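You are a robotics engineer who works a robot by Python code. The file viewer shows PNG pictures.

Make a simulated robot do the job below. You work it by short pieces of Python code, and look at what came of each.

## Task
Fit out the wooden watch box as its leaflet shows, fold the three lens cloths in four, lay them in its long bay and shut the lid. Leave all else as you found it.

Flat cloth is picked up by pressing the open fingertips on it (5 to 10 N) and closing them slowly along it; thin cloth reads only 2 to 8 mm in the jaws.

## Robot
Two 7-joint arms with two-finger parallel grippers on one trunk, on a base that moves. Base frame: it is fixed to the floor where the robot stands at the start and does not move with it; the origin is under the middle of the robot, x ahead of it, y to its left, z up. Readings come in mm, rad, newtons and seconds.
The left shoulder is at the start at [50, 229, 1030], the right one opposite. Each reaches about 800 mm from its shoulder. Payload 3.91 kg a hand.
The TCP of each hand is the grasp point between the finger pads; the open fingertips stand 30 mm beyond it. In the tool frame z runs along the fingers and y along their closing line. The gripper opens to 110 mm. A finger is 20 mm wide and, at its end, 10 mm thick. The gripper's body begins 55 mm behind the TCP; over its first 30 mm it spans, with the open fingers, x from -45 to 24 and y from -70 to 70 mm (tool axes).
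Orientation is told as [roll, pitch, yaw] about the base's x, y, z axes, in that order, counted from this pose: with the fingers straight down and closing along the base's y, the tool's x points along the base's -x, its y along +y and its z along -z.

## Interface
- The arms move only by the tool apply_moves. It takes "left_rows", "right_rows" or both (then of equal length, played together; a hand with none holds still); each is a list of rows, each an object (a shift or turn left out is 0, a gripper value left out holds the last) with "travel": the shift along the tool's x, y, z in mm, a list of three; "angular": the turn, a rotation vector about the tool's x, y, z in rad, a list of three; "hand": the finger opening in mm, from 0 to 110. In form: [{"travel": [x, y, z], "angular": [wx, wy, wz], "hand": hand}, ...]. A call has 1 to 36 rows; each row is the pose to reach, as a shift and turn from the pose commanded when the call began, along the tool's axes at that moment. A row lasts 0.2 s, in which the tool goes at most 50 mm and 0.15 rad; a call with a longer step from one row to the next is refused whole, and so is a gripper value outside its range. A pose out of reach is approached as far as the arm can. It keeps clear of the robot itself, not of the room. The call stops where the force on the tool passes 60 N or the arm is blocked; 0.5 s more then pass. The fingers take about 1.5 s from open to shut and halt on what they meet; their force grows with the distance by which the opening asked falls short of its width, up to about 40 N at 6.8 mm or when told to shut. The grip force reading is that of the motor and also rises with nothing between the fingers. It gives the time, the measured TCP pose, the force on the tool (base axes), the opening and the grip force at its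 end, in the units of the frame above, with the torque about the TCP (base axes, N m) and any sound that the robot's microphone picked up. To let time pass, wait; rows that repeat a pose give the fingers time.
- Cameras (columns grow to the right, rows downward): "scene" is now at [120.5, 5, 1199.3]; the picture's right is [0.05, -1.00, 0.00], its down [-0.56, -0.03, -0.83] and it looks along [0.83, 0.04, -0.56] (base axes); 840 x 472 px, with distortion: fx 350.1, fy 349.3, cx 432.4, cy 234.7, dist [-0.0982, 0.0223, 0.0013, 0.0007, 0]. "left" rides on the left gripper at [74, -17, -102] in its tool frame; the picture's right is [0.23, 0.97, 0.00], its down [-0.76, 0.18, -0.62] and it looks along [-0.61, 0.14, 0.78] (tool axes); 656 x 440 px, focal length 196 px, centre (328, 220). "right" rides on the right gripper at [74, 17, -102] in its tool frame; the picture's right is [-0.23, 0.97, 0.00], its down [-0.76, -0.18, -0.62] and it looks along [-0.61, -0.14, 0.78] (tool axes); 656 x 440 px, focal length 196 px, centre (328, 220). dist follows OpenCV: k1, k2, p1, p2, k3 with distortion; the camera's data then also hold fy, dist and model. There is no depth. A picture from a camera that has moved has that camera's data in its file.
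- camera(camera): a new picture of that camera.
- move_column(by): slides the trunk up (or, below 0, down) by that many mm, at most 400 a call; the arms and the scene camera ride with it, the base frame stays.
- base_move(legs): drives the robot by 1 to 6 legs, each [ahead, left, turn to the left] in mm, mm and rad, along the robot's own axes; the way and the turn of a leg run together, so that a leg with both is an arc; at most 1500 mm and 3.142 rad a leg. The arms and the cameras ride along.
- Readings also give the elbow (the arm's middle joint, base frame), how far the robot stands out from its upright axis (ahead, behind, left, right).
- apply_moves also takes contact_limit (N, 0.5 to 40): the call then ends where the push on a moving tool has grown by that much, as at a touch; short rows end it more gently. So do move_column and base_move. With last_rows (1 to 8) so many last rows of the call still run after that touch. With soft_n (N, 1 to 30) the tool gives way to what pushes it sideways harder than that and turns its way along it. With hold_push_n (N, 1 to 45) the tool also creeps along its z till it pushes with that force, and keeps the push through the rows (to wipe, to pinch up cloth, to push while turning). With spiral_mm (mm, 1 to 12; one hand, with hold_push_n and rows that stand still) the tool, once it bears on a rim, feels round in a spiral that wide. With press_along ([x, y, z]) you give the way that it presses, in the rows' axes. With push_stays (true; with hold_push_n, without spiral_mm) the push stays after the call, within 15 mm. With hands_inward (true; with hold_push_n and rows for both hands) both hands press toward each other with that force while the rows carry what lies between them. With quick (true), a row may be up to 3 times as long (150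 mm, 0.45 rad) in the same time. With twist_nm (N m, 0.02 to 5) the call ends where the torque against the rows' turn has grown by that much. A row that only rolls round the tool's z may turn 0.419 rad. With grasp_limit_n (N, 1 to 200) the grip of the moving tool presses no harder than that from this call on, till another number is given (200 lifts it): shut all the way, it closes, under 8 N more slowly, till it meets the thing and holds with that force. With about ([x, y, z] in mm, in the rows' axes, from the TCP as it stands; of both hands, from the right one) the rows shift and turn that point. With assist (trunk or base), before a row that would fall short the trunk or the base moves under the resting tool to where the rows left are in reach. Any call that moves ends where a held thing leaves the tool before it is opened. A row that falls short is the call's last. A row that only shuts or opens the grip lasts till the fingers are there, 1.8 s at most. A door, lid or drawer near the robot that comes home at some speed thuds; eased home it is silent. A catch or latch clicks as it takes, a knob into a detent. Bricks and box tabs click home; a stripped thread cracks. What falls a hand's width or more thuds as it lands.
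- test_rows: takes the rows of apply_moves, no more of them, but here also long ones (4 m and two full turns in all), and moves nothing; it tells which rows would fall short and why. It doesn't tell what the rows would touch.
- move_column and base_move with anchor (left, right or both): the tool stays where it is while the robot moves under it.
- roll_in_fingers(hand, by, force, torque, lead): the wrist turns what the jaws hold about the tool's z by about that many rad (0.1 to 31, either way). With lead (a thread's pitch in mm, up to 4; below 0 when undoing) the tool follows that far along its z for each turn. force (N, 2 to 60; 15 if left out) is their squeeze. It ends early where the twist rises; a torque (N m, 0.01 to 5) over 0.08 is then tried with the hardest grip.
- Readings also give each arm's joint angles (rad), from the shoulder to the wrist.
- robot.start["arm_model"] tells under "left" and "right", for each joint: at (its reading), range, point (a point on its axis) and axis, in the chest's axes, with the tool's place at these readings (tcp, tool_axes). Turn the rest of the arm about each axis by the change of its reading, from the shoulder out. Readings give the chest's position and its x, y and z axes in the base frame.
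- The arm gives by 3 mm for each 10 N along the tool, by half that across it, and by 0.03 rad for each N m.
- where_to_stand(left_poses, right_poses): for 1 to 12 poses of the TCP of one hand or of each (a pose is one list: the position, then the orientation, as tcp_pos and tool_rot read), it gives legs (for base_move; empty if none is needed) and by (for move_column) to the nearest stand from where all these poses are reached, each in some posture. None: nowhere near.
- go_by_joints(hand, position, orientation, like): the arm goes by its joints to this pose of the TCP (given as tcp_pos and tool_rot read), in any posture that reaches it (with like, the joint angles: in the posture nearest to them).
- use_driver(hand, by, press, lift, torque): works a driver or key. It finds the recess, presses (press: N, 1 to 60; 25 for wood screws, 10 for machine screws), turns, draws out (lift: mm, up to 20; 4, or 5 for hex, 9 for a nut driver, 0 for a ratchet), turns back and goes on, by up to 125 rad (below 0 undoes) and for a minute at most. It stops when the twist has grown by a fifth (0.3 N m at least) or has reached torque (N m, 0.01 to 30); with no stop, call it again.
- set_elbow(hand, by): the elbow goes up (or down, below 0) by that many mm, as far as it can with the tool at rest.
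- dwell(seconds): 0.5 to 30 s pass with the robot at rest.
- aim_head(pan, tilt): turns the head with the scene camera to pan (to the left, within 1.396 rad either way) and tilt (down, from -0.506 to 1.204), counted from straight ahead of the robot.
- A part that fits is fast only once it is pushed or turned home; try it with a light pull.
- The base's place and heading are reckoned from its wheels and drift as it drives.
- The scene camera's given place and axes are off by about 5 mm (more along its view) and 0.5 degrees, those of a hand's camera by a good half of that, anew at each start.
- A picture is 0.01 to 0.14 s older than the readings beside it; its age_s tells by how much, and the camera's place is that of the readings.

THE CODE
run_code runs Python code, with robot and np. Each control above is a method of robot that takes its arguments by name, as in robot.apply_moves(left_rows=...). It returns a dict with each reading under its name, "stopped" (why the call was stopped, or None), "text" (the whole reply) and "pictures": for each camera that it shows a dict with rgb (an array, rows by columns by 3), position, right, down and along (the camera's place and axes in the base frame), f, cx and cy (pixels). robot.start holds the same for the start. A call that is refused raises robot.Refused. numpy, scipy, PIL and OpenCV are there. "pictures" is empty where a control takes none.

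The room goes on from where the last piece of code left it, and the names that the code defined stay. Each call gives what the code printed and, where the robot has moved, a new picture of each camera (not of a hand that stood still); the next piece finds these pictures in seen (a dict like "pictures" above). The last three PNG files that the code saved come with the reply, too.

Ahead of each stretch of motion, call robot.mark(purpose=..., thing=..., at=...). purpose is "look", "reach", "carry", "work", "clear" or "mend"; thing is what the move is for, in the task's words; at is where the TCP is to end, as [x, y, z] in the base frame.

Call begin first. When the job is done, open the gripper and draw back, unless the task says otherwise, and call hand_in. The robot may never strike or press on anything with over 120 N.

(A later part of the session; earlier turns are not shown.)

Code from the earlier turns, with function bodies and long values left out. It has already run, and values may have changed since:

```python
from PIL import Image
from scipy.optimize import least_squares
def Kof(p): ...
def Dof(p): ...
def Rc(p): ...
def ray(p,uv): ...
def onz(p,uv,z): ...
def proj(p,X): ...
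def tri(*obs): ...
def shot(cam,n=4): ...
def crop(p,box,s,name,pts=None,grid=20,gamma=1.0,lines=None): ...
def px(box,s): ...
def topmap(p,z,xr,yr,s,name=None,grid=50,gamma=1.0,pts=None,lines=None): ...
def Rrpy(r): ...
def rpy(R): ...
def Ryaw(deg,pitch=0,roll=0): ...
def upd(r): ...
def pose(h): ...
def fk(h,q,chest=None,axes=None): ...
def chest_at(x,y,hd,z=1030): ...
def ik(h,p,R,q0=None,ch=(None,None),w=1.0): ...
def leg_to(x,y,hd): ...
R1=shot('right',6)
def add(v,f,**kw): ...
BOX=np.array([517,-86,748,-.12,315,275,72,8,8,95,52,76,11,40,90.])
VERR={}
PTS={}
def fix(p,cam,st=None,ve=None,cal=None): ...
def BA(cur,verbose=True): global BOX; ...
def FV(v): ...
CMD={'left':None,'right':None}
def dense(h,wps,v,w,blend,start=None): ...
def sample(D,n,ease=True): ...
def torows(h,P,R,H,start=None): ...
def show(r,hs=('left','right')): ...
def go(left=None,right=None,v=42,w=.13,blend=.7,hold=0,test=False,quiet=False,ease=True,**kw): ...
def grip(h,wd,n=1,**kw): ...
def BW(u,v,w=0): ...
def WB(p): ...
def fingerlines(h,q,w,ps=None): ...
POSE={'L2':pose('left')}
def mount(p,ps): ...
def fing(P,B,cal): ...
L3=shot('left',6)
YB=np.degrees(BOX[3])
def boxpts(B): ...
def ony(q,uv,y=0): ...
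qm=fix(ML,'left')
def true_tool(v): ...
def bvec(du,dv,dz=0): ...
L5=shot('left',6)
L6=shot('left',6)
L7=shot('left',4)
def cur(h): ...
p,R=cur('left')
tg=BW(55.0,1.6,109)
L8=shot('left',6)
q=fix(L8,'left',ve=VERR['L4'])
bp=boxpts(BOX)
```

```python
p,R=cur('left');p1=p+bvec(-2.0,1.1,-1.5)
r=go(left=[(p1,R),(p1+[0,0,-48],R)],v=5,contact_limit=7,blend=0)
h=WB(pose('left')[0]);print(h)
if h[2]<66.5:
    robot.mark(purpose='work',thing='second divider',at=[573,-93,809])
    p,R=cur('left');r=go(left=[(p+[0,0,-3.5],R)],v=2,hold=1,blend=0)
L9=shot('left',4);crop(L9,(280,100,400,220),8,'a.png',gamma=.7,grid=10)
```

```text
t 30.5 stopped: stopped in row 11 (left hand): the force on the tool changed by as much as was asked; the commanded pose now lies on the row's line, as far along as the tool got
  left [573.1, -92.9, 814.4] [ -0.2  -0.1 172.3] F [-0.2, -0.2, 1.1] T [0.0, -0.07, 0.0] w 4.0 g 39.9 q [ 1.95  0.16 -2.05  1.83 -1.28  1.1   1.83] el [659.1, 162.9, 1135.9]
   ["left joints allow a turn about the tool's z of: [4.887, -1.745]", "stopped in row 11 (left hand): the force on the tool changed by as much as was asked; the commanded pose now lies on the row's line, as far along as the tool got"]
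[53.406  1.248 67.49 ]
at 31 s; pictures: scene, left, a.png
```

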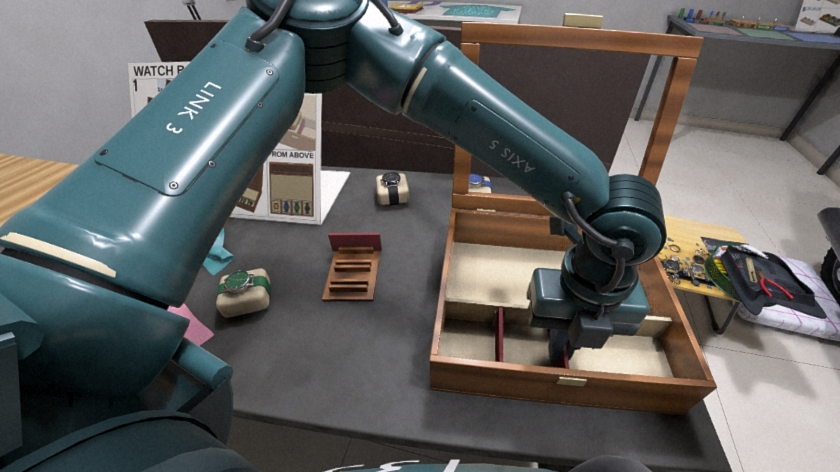

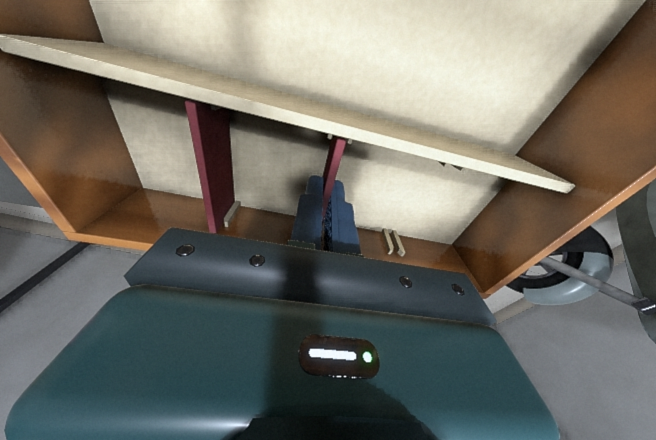

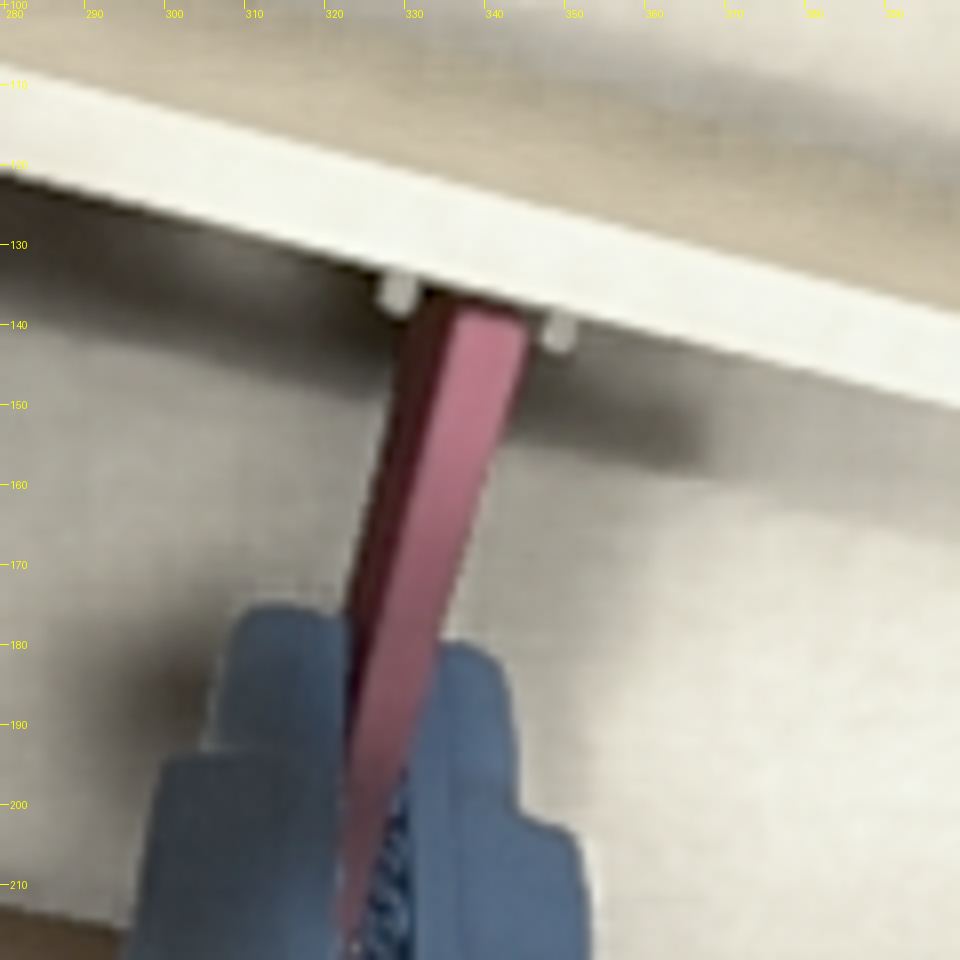

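```python
robot.mark(purpose='work',thing='second divider',at=[573,-93,811])
p,R=cur('left');r=go(left=[(p+[0,0,-4.5],R)],v=2,hold=1,blend=0)
L9=shot('left',6);POSE['L9']=pose('left');print(WB(pose('left')[0]))
crop(L9,(0,20,330,270),4,'a.png',gamma=.8,grid=20)
crop(L9,(320,110,620,310),4,'b.png',gamma=.8,grid=20)
```

```text
t 31.4 stopped: None
  left [573.0, -92.5, 814.0] [ -0.2   0.3 172.2] F [-1.3, 1.0, 9.8] T [0.08, -0.23, 0.0] w 4.0 g 40.1 q [ 1.95  0.16 -2.05  1.84 -1.28  1.1   1.83] el [659.1, 162.9, 1135.9]
   ["left joints allow a turn about the tool's z of: [4.887, -1.745]"]
[53.253  1.631 67.09 ]
at 31 s; pictures: scene, a.png, b.png
```

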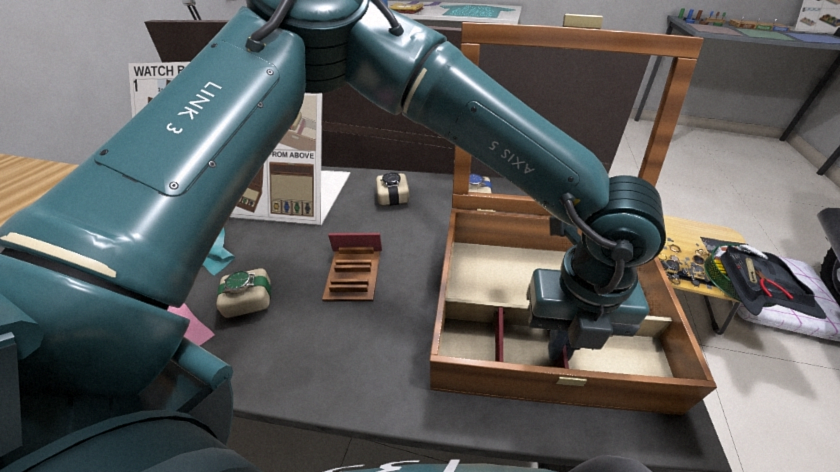

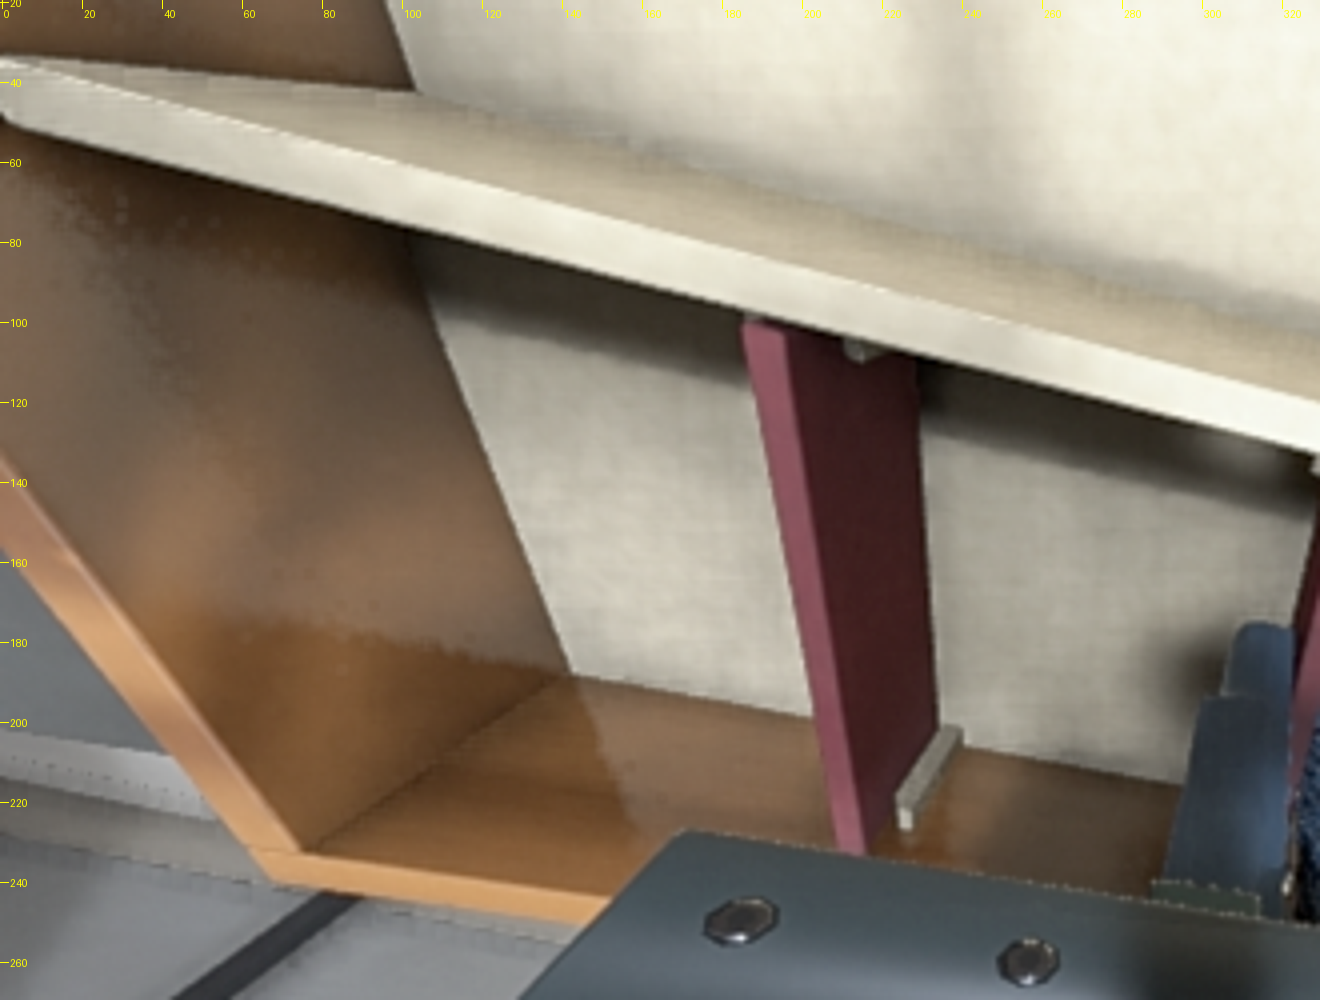

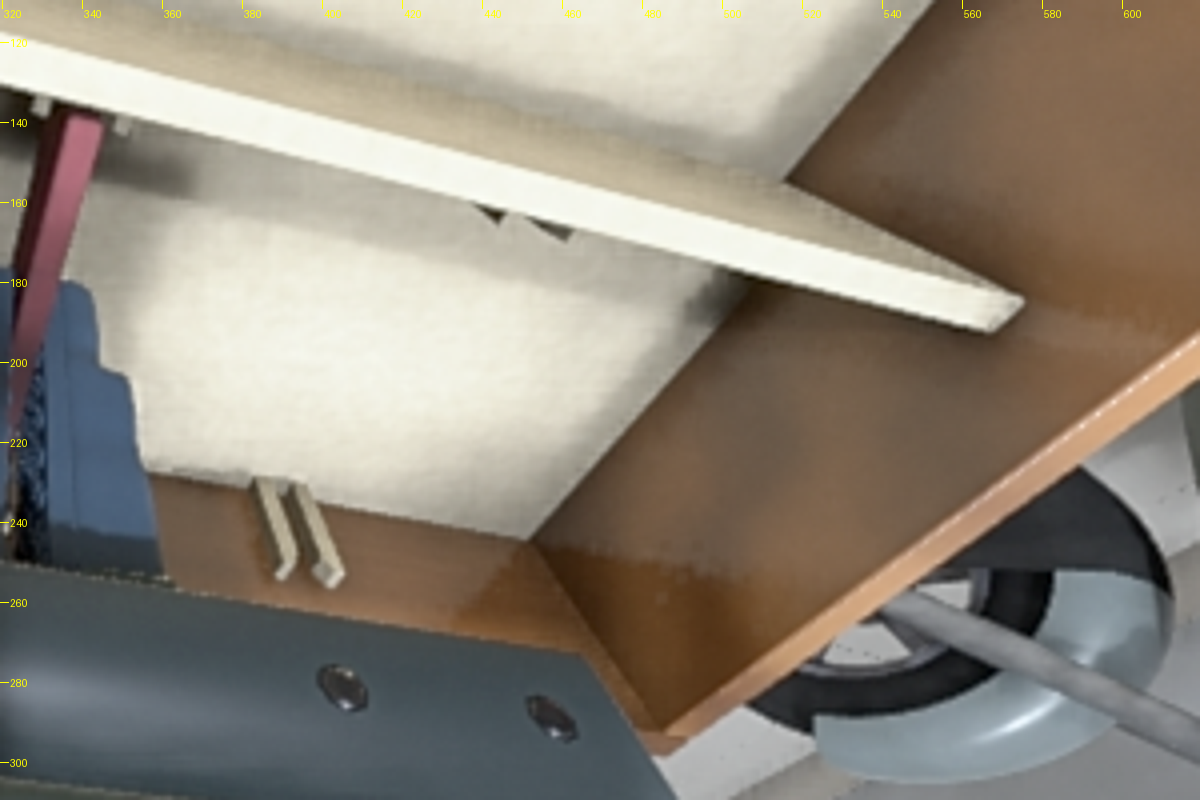

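```python
def pnp(p,cam,obs):
    bp=boxpts(BOX);bp['gFL']=BW(BOX[7],BOX[4]/2-BOX[7],19);bp['gFR']=BW(BOX[7],-BOX[4]/2+BOX[7],19)
    def f(e): return np.r_[(proj(fix(p,cam,ve=e),[bp[k] for k in obs])-np.array(list(obs.values()))).ravel()/.5,e/np.r_[[5]*3,[.01]*3]]
    s=least_squares(f,np.zeros(6),x_scale=[1,1,1,.002,.002,.002]);print('pnp',s.x,(s.fun[:-6]*.5).round(1));return fix(p,cam,ve=s.x),s.x
def tool_of(q,m):
    Rt=Rc(q).T@Rc(m);return q['position']-Rt@m['position'],Rt
a=px((0,20),4);b=px((320,110),4)
q9,e9=pnp(L9,'left',dict(wLbf=a(417,92),FLt=a(272,881),iFLt=a(305,851),gFL=a(574,674),wRf=b(992,333),wRb=b(1026,298),wRbf=b(784,180),gFR=b(529,541),iFRt=b(662,734)))
t,R=tool_of(q9,qm);print(WB(t),np.degrees(rpy(R)))
def onv(q,uv,v):
    o,d=ray(q,uv);o2=WB(o);d2=WB(o+d)-o2;return o2+d2*(v-o2[1])/d2[1]
print('div1 top',onv(q9,a(741,321),78.7),onv(q9,a(786,328),74.1),'bottom',onv(q9,a(937,726),74.1),onv(q9,a(918,365),74.1))
crop(L6,(180,70,420,260),5,'a.png',gamma=.8,grid=20)
crop(L6,(420,130,656,320),5,'b.png',gamma=.8,grid=20)
im=np.concatenate([L3['rgb'][110:220,300:360],L7['rgb'][110:220,300:360],L5['rgb'][110:220,300:360],L8['rgb'][110:220,300:360]],1)
Image.fromarray(im).resize((240*6,110*6),Image.BICUBIC).save('c.png')
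```

```text
pnp [-1.796  1.976 -1.191 -0.005 -0.003  0.004] [-0.5  0.2  0.6 -0.6 -0.3  0.2 -0.2  0.  -0.5 -0.6  0.2  0.1  0.2  1.1  0.1  0.   0.5 -0.2]
[51.515  1.186 65.368] [  0.075   0.496 172.458]
div1 top [96.622 78.7   59.973] [96.862 74.1   59.063] bottom [14.782 74.1   22.763] [86.566 74.1   20.444]
at 31 s; pictures: a.png, b.png, c.png
```

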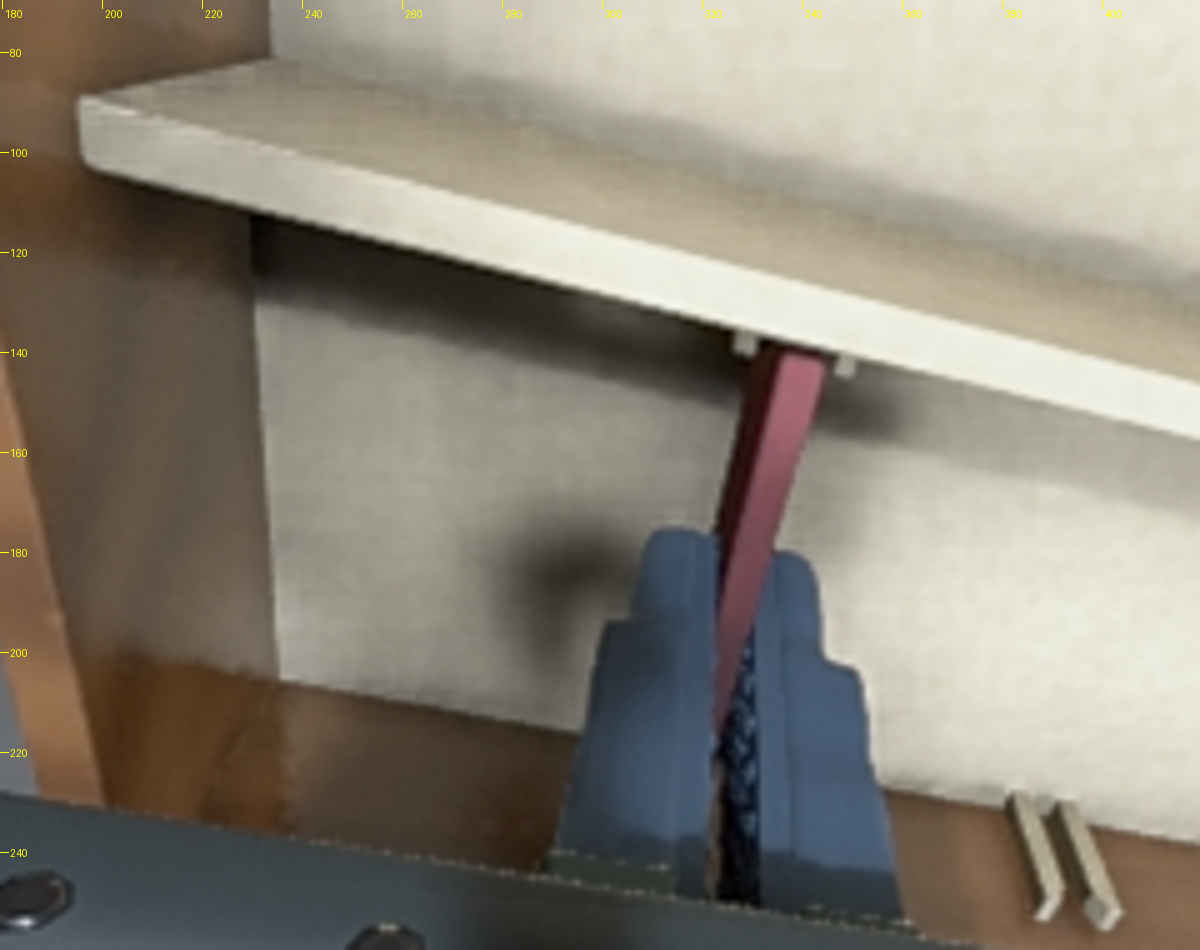

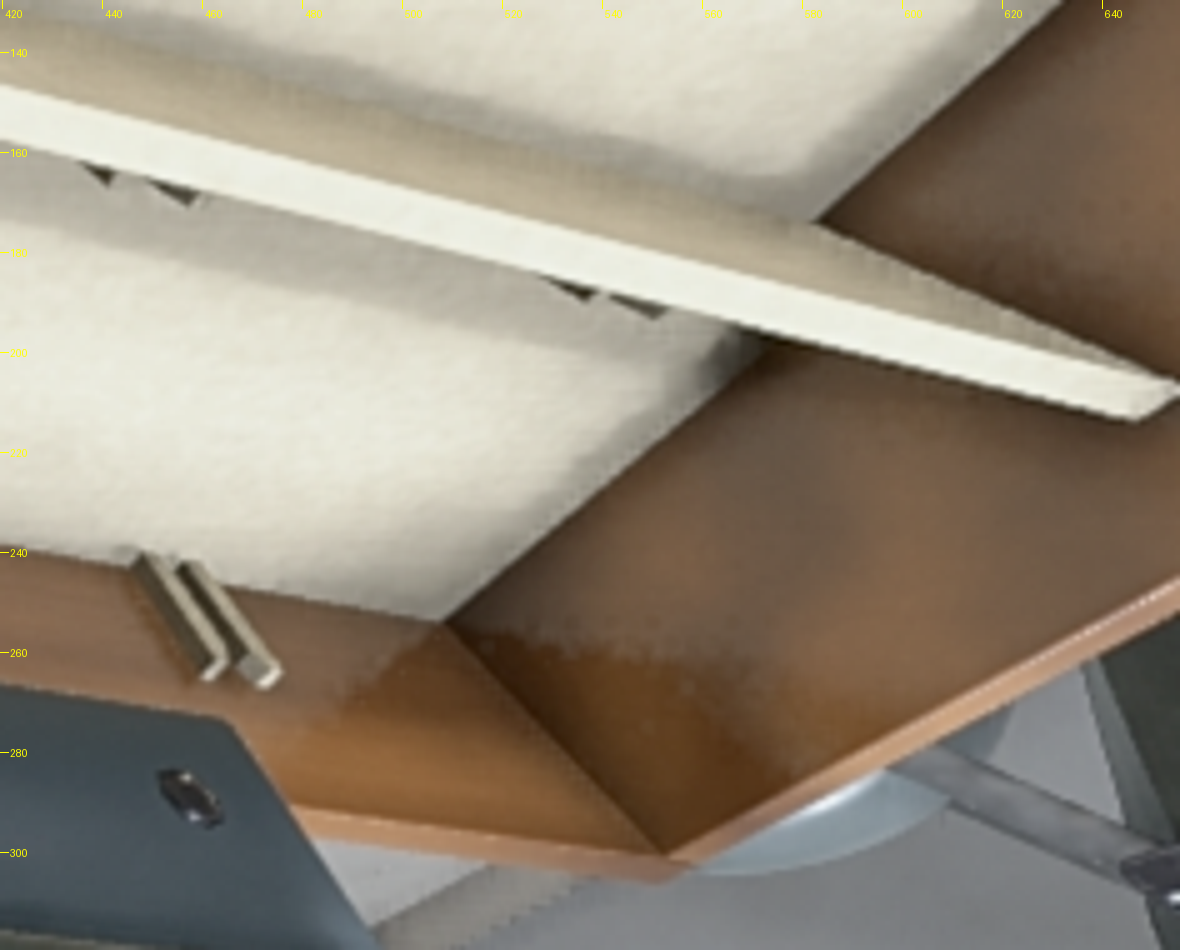

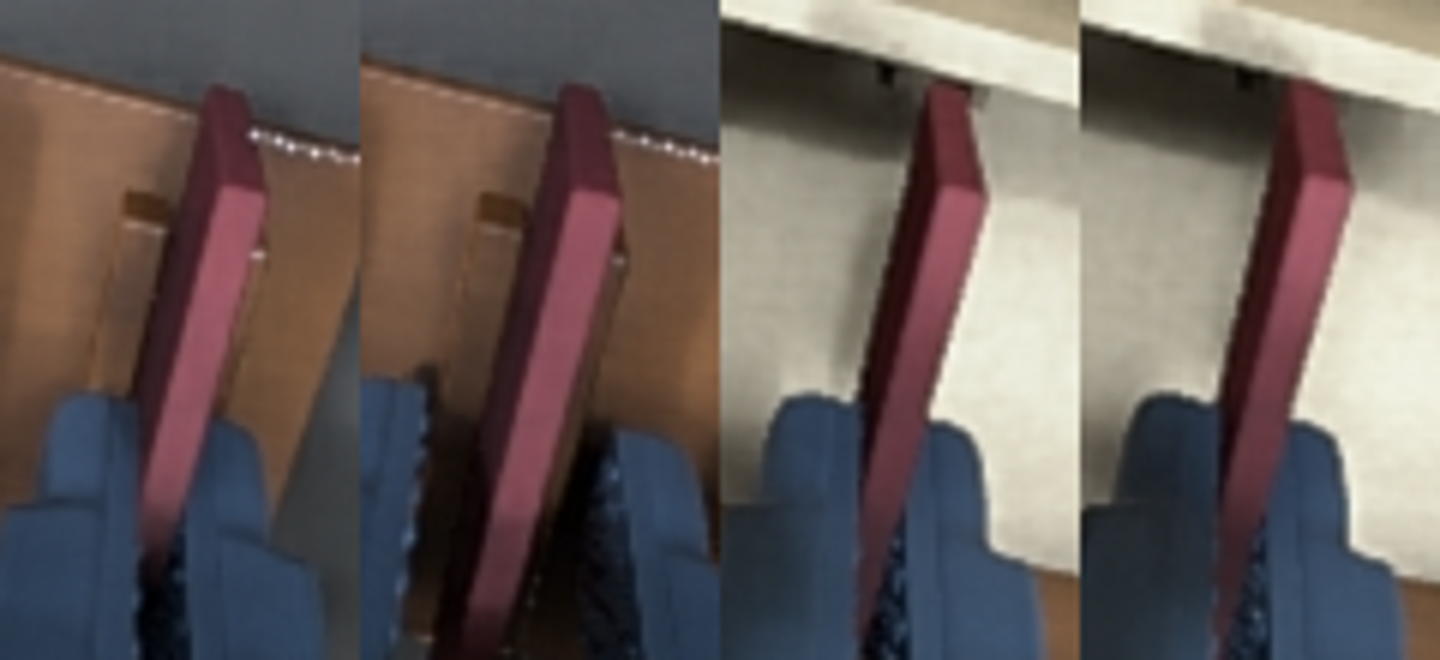

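```python
robot.mark(purpose='clear',thing='second divider',at=[573,-93,875])
p,R=cur('left');p[2]=814.5
r=go(left=[(p,R,20)],quiet=True,blend=0,hold=1)
robot.mark(purpose='reach',thing='third divider',at=[790,198.4,800])
r=go(left=[(p+[0,0,62],R,22),([690,90,895],Ryaw(125)),([789.8,198.4,868],Ryaw(90)),([789.8,198.4,835],Ryaw(90),None,25),([789.8,198.4,800],Ryaw(90),None,20)],blend=.5)
L10=shot('left',4);POSE['L10']=pose('left');S10=shot('scene',6)
q=fix(L10,'left');crop(L10,(220,60,440,280),4,'a.png',gamma=.8,pts=proj(q,[PTS[k] for k in('d3L','d3R')]))
q=fix(S10,'scene')
crop(S10,(470,285,640,385),7,'b.png',gamma=.8,lines=[proj(q,[BW(97.3,v,59.5),BW(8.7,v,59.5)]) for v in(76.4,0)])
```

```text
t 35.8 stopped: None
  left [789.5, 199.5, 799.2] [ 0.1 -0.2 90.1] F [-0.3, 0.0, 0.3] T [0.0, -0.03, -0.01] w 22.0 g 0.0 q [ 1.91  1.13 -2.12  1.79 -1.48  1.3  -0.5 ] el [633.2, 443.8, 1068.0]
   ["left joints allow a turn about the tool's z of: [2.443, -3.491]"]
at 36 s; pictures: scene, left, a.png, b.png
```

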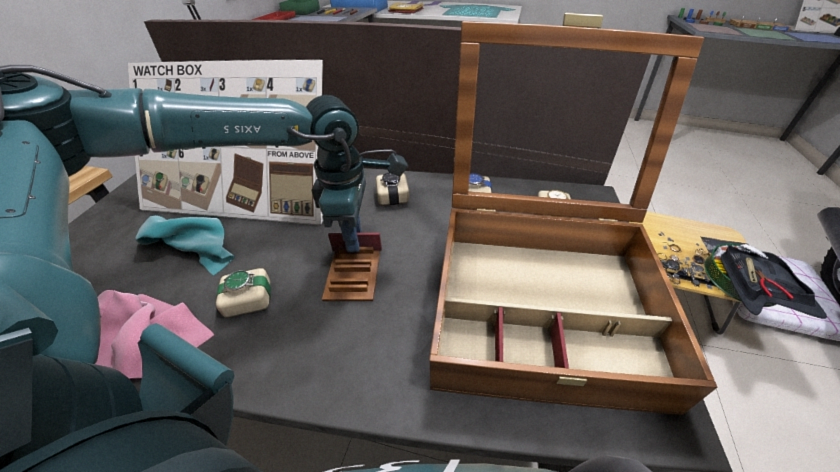

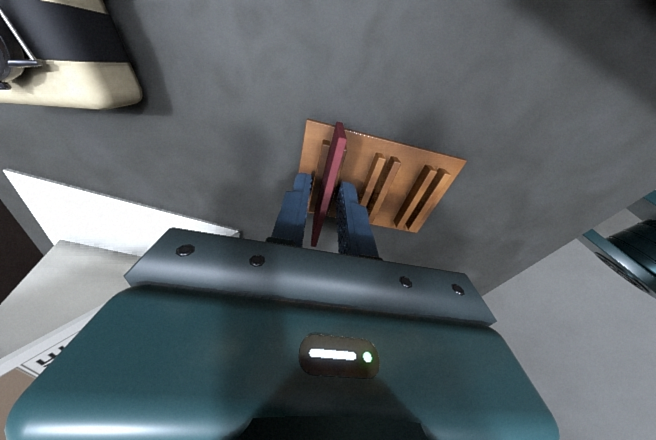

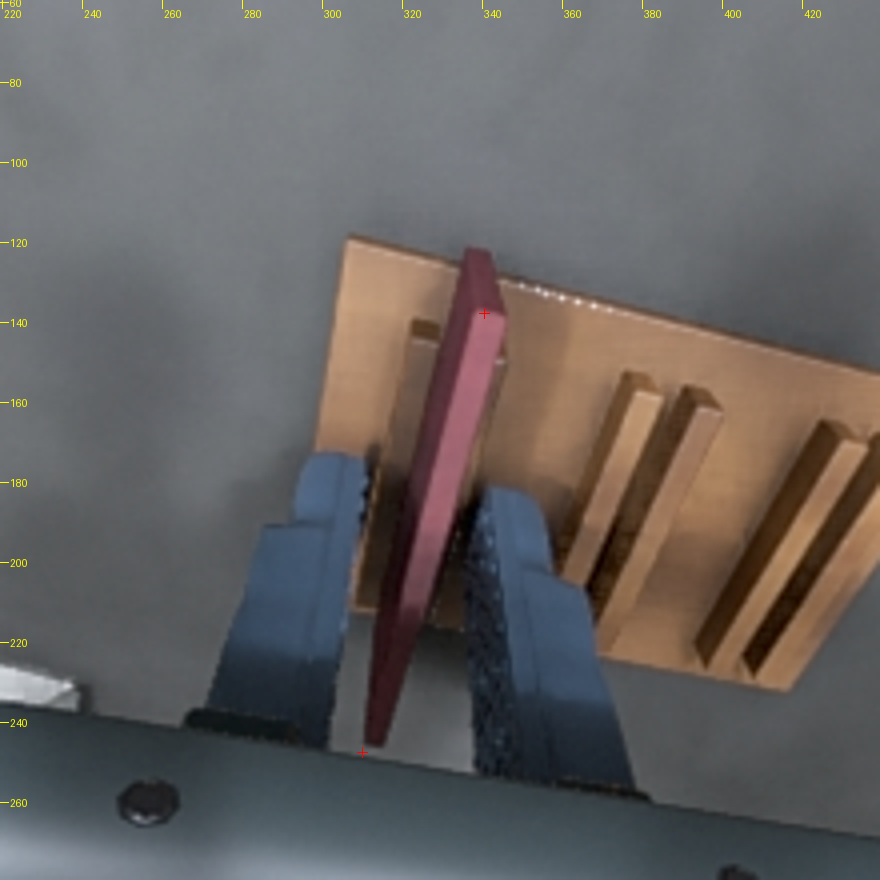

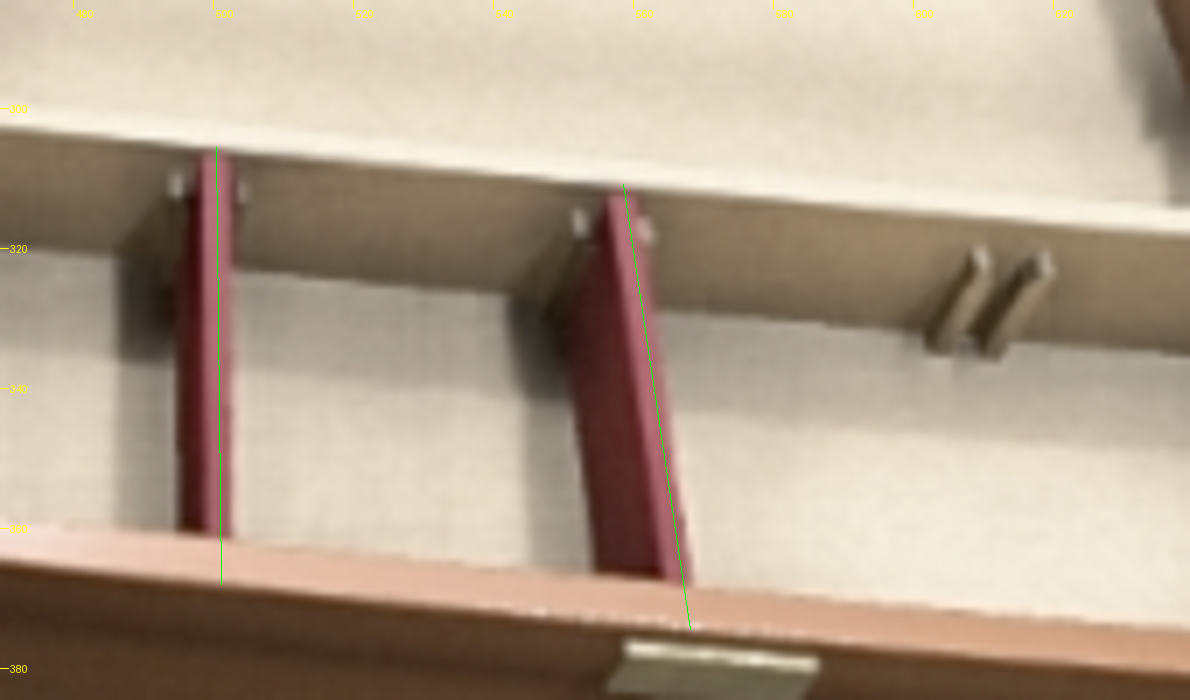

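```python
r=grip('left',0)
robot.mark(purpose='carry',thing='third divider',at=[562,-169,814])
p,R=cur('left');tg=BW(52.5,-74.8,111)
r=go(left=[(p+[0,0,66],R),([690,60,899],Ryaw(125)),(tg+bvec(4,12,38),Ryaw(180+YB-4)),(tg+bvec(2,0,22),Ryaw(180+YB),None,20),(tg,Ryaw(180+YB),None,12)],blend=.5)
L11=shot('left',6);POSE['L11']=pose('left');print(WB(pose('left')[0]))
q=fix(L11,'left',ve=VERR['L4']);bp=boxpts(BOX)
crop(L11,(290,95,390,195),10,'a.png',gamma=.7,grid=10,pts=proj(q,list(bp.values())))
crop(L11,(120,40,560,270),3,'b.png',gamma=.8,grid=20,pts=proj(q,list(bp.values())))
```

```text
t 36.6 stopped: None
  left [789.4, 199.5, 799.5] [ 0.1 -0.1 90. ] F [-0.5, 0.2, 0.3] T [-0.03, -0.04, 0.0] w 3.7 g 39.8 q [ 1.91  1.13 -2.12  1.79 -1.48  1.3  -0.5 ] el [633.2, 443.8, 1068.0]
   ["left joints allow a turn about the tool's z of: [2.443, -3.491]"]
t 40.5 stopped: None
  left [562.7, -167.4, 857.6] [  0.    0.  172.6] F [2.3, -0.4, 0.8] T [0.03, -0.1, -0.01] w 3.7 g 40.2 q [ 1.98 -0.04 -1.96  1.54 -1.12  1.21  1.74] el [628.9, 109.0, 1145.9]
   ["left joints allow a turn about the tool's z of: [4.712, -1.571]"]
[ 53.003 -73.973 110.69 ]
at 40 s; pictures: scene, left, a.png, b.png
```

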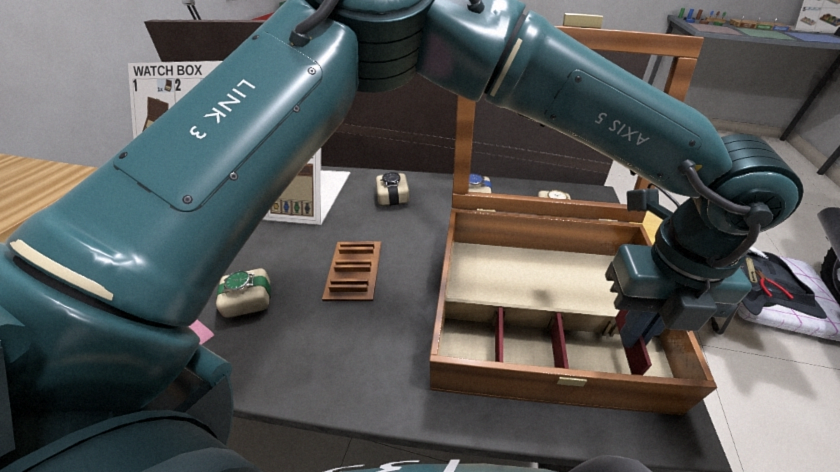

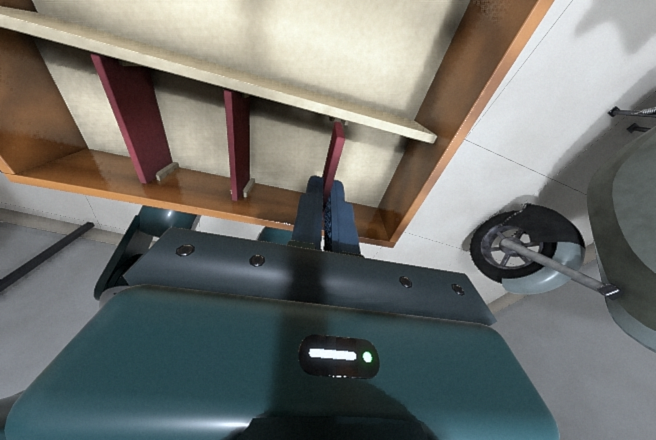

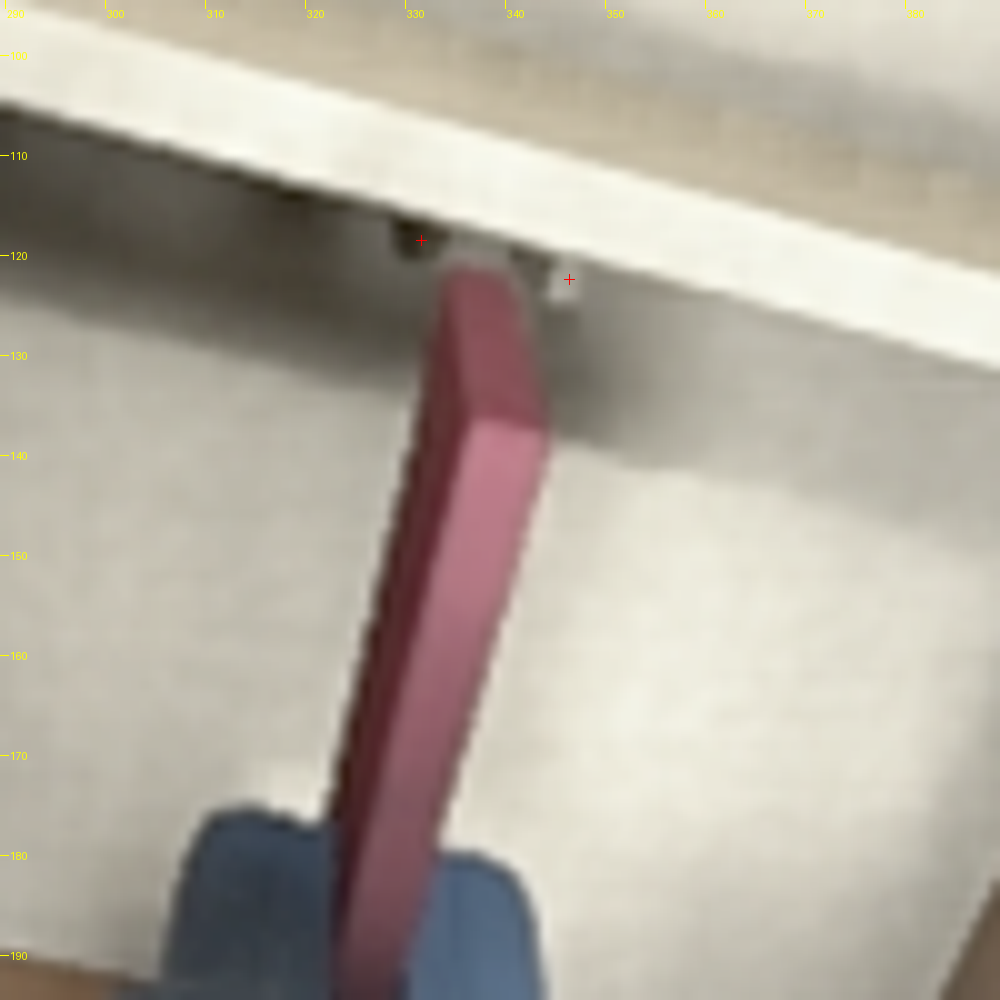

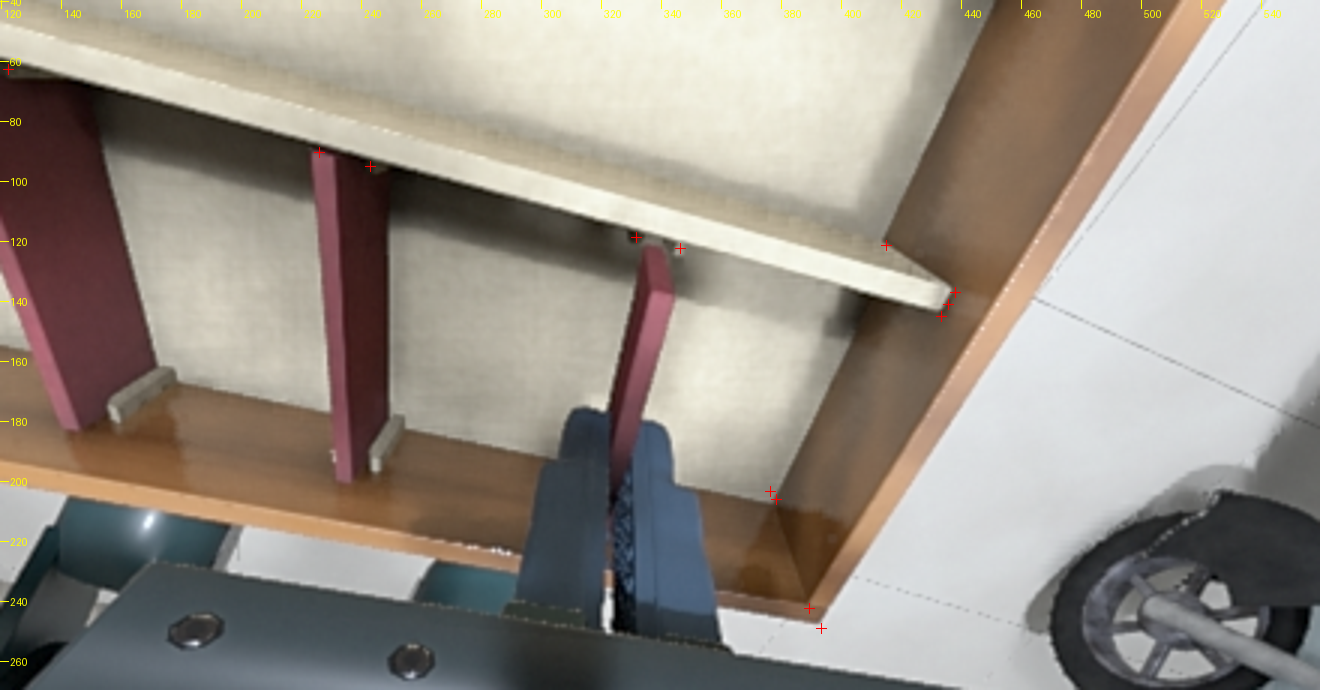

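```python
p,R=cur('left');p1=p+bvec(1.4,-2.0,-1.5)
r=go(left=[(p1,R),(p1+[0,0,-50],R)],v=5,contact_limit=7,blend=0)
h=WB(pose('left')[0]);print(h)
if h[2]<72:
    robot.mark(purpose='work',thing='third divider',at=[563,-169,812])
    p,R=cur('left');r=go(left=[(p+[0,0,-7],R)],v=3,hold=1,blend=0);print(WB(pose('left')[0]))
L12=shot('left',4);crop(L12,(280,100,400,220),8,'a.png',gamma=.7,grid=10)
```

```text
t 43.1 stopped: stopped in row 11 (left hand): the force on the tool changed by as much as was asked; the commanded pose now lies on the row's line, as far along as the tool got
  left [563.1, -168.9, 818.7] [  0.   -0.1 172.4] F [-0.4, 1.2, 0.5] T [-0.05, -0.07, -0.04] w 3.7 g 39.8 q [ 1.92 -0.06 -2.02  1.54 -1.17  1.15  1.75] el [632.0, 100.1, 1124.8]
   ["left joints allow a turn about the tool's z of: [4.712, -1.571]", "stopped in row 11 (left hand): the force on the tool changed by as much as was asked; the commanded pose now lies on the row's line, as far along as the tool got"]
[ 53.599 -75.407  71.79 ]
t 43.9 stopped: None
  left [562.8, -168.9, 818.3] [  0.    0.3 172.4] F [-0.8, 3.8, 16.1] T [0.07, -0.21, -0.09] w 3.7 g 40.2 q [ 1.92 -0.07 -2.02  1.54 -1.18  1.14  1.76] el [631.0, 99.1, 1125.0]
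   ["left joints allow a turn about the tool's z of: [4.712, -1.571]"]
[ 53.301 -75.447  71.39 ]
at 44 s; pictures: scene, left, a.png
```

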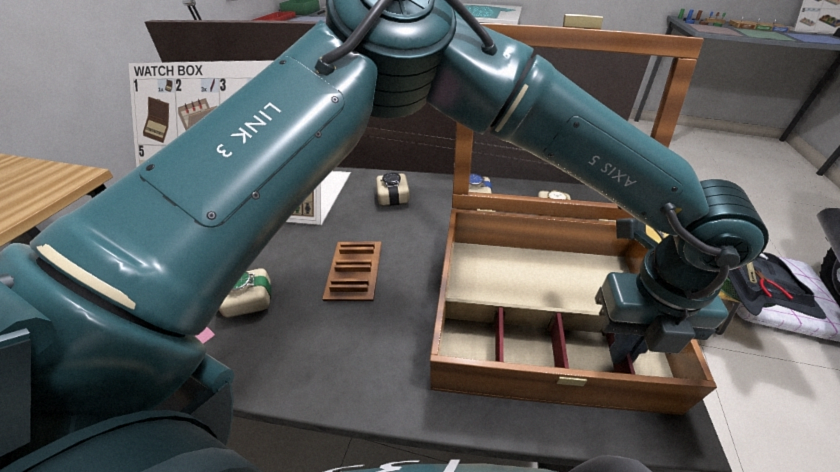

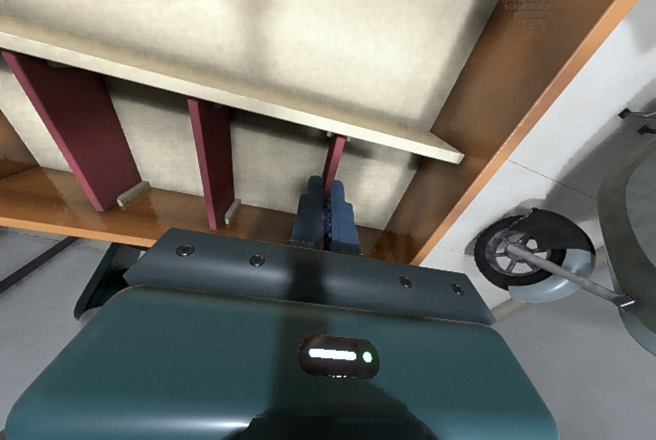

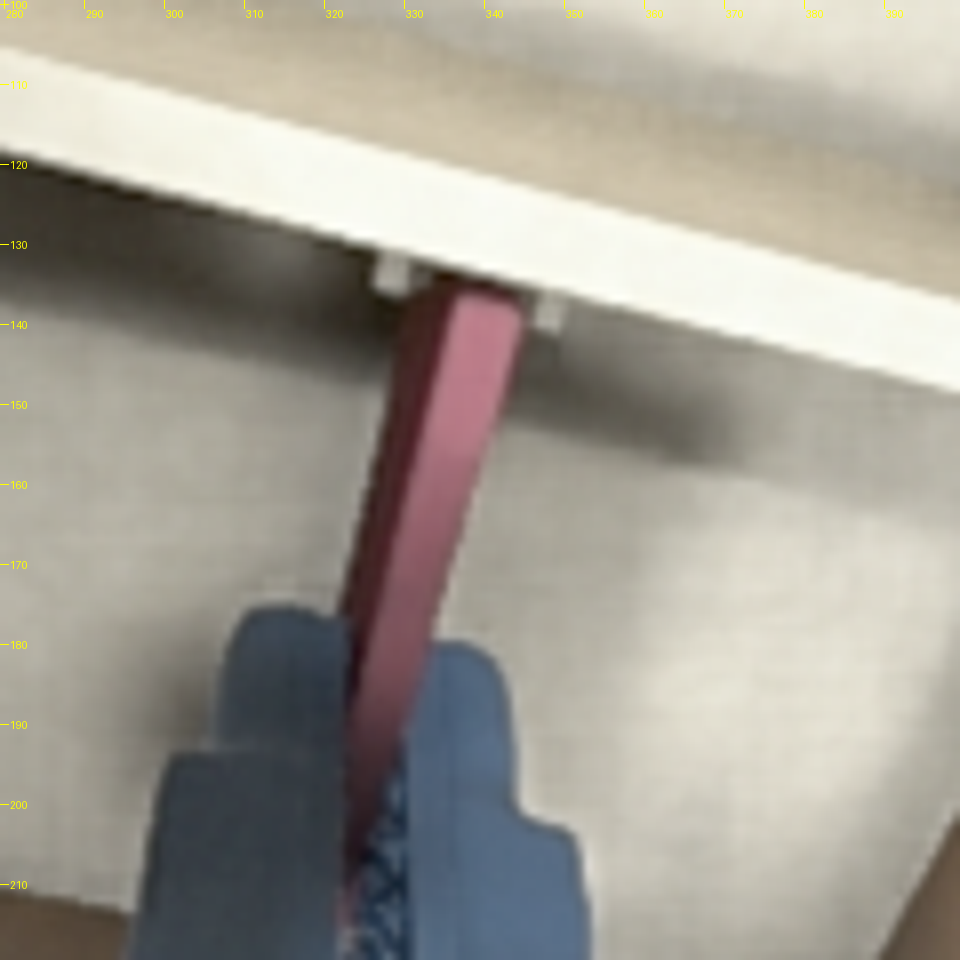

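```python
q=FV('L1')
topmap(q,783,(830,1020),(-240,220),2.8,'a.png',grid=20);
topmap(FV('S1'),783,(620,1020),(90,440),3,'b.png',grid=20);
crop(R1,(455,110,656,230),6,'c.png',gamma=.7)
for k in('gold','blu','blk','grn','lidR','tFR'):print(k,WB(PTS[k]))
```

```text
gold [376.903 -36.675  51.187]
blu [410.969 123.059  53.756]
blk [398.098 290.347  49.898]
grn [103.22  465.21   47.415]
lidR [ 333.278 -156.64   348.018]
tFR [ -63.161 -193.214   -0.311]
at 44 s; pictures: a.png, b.png, c.png
```

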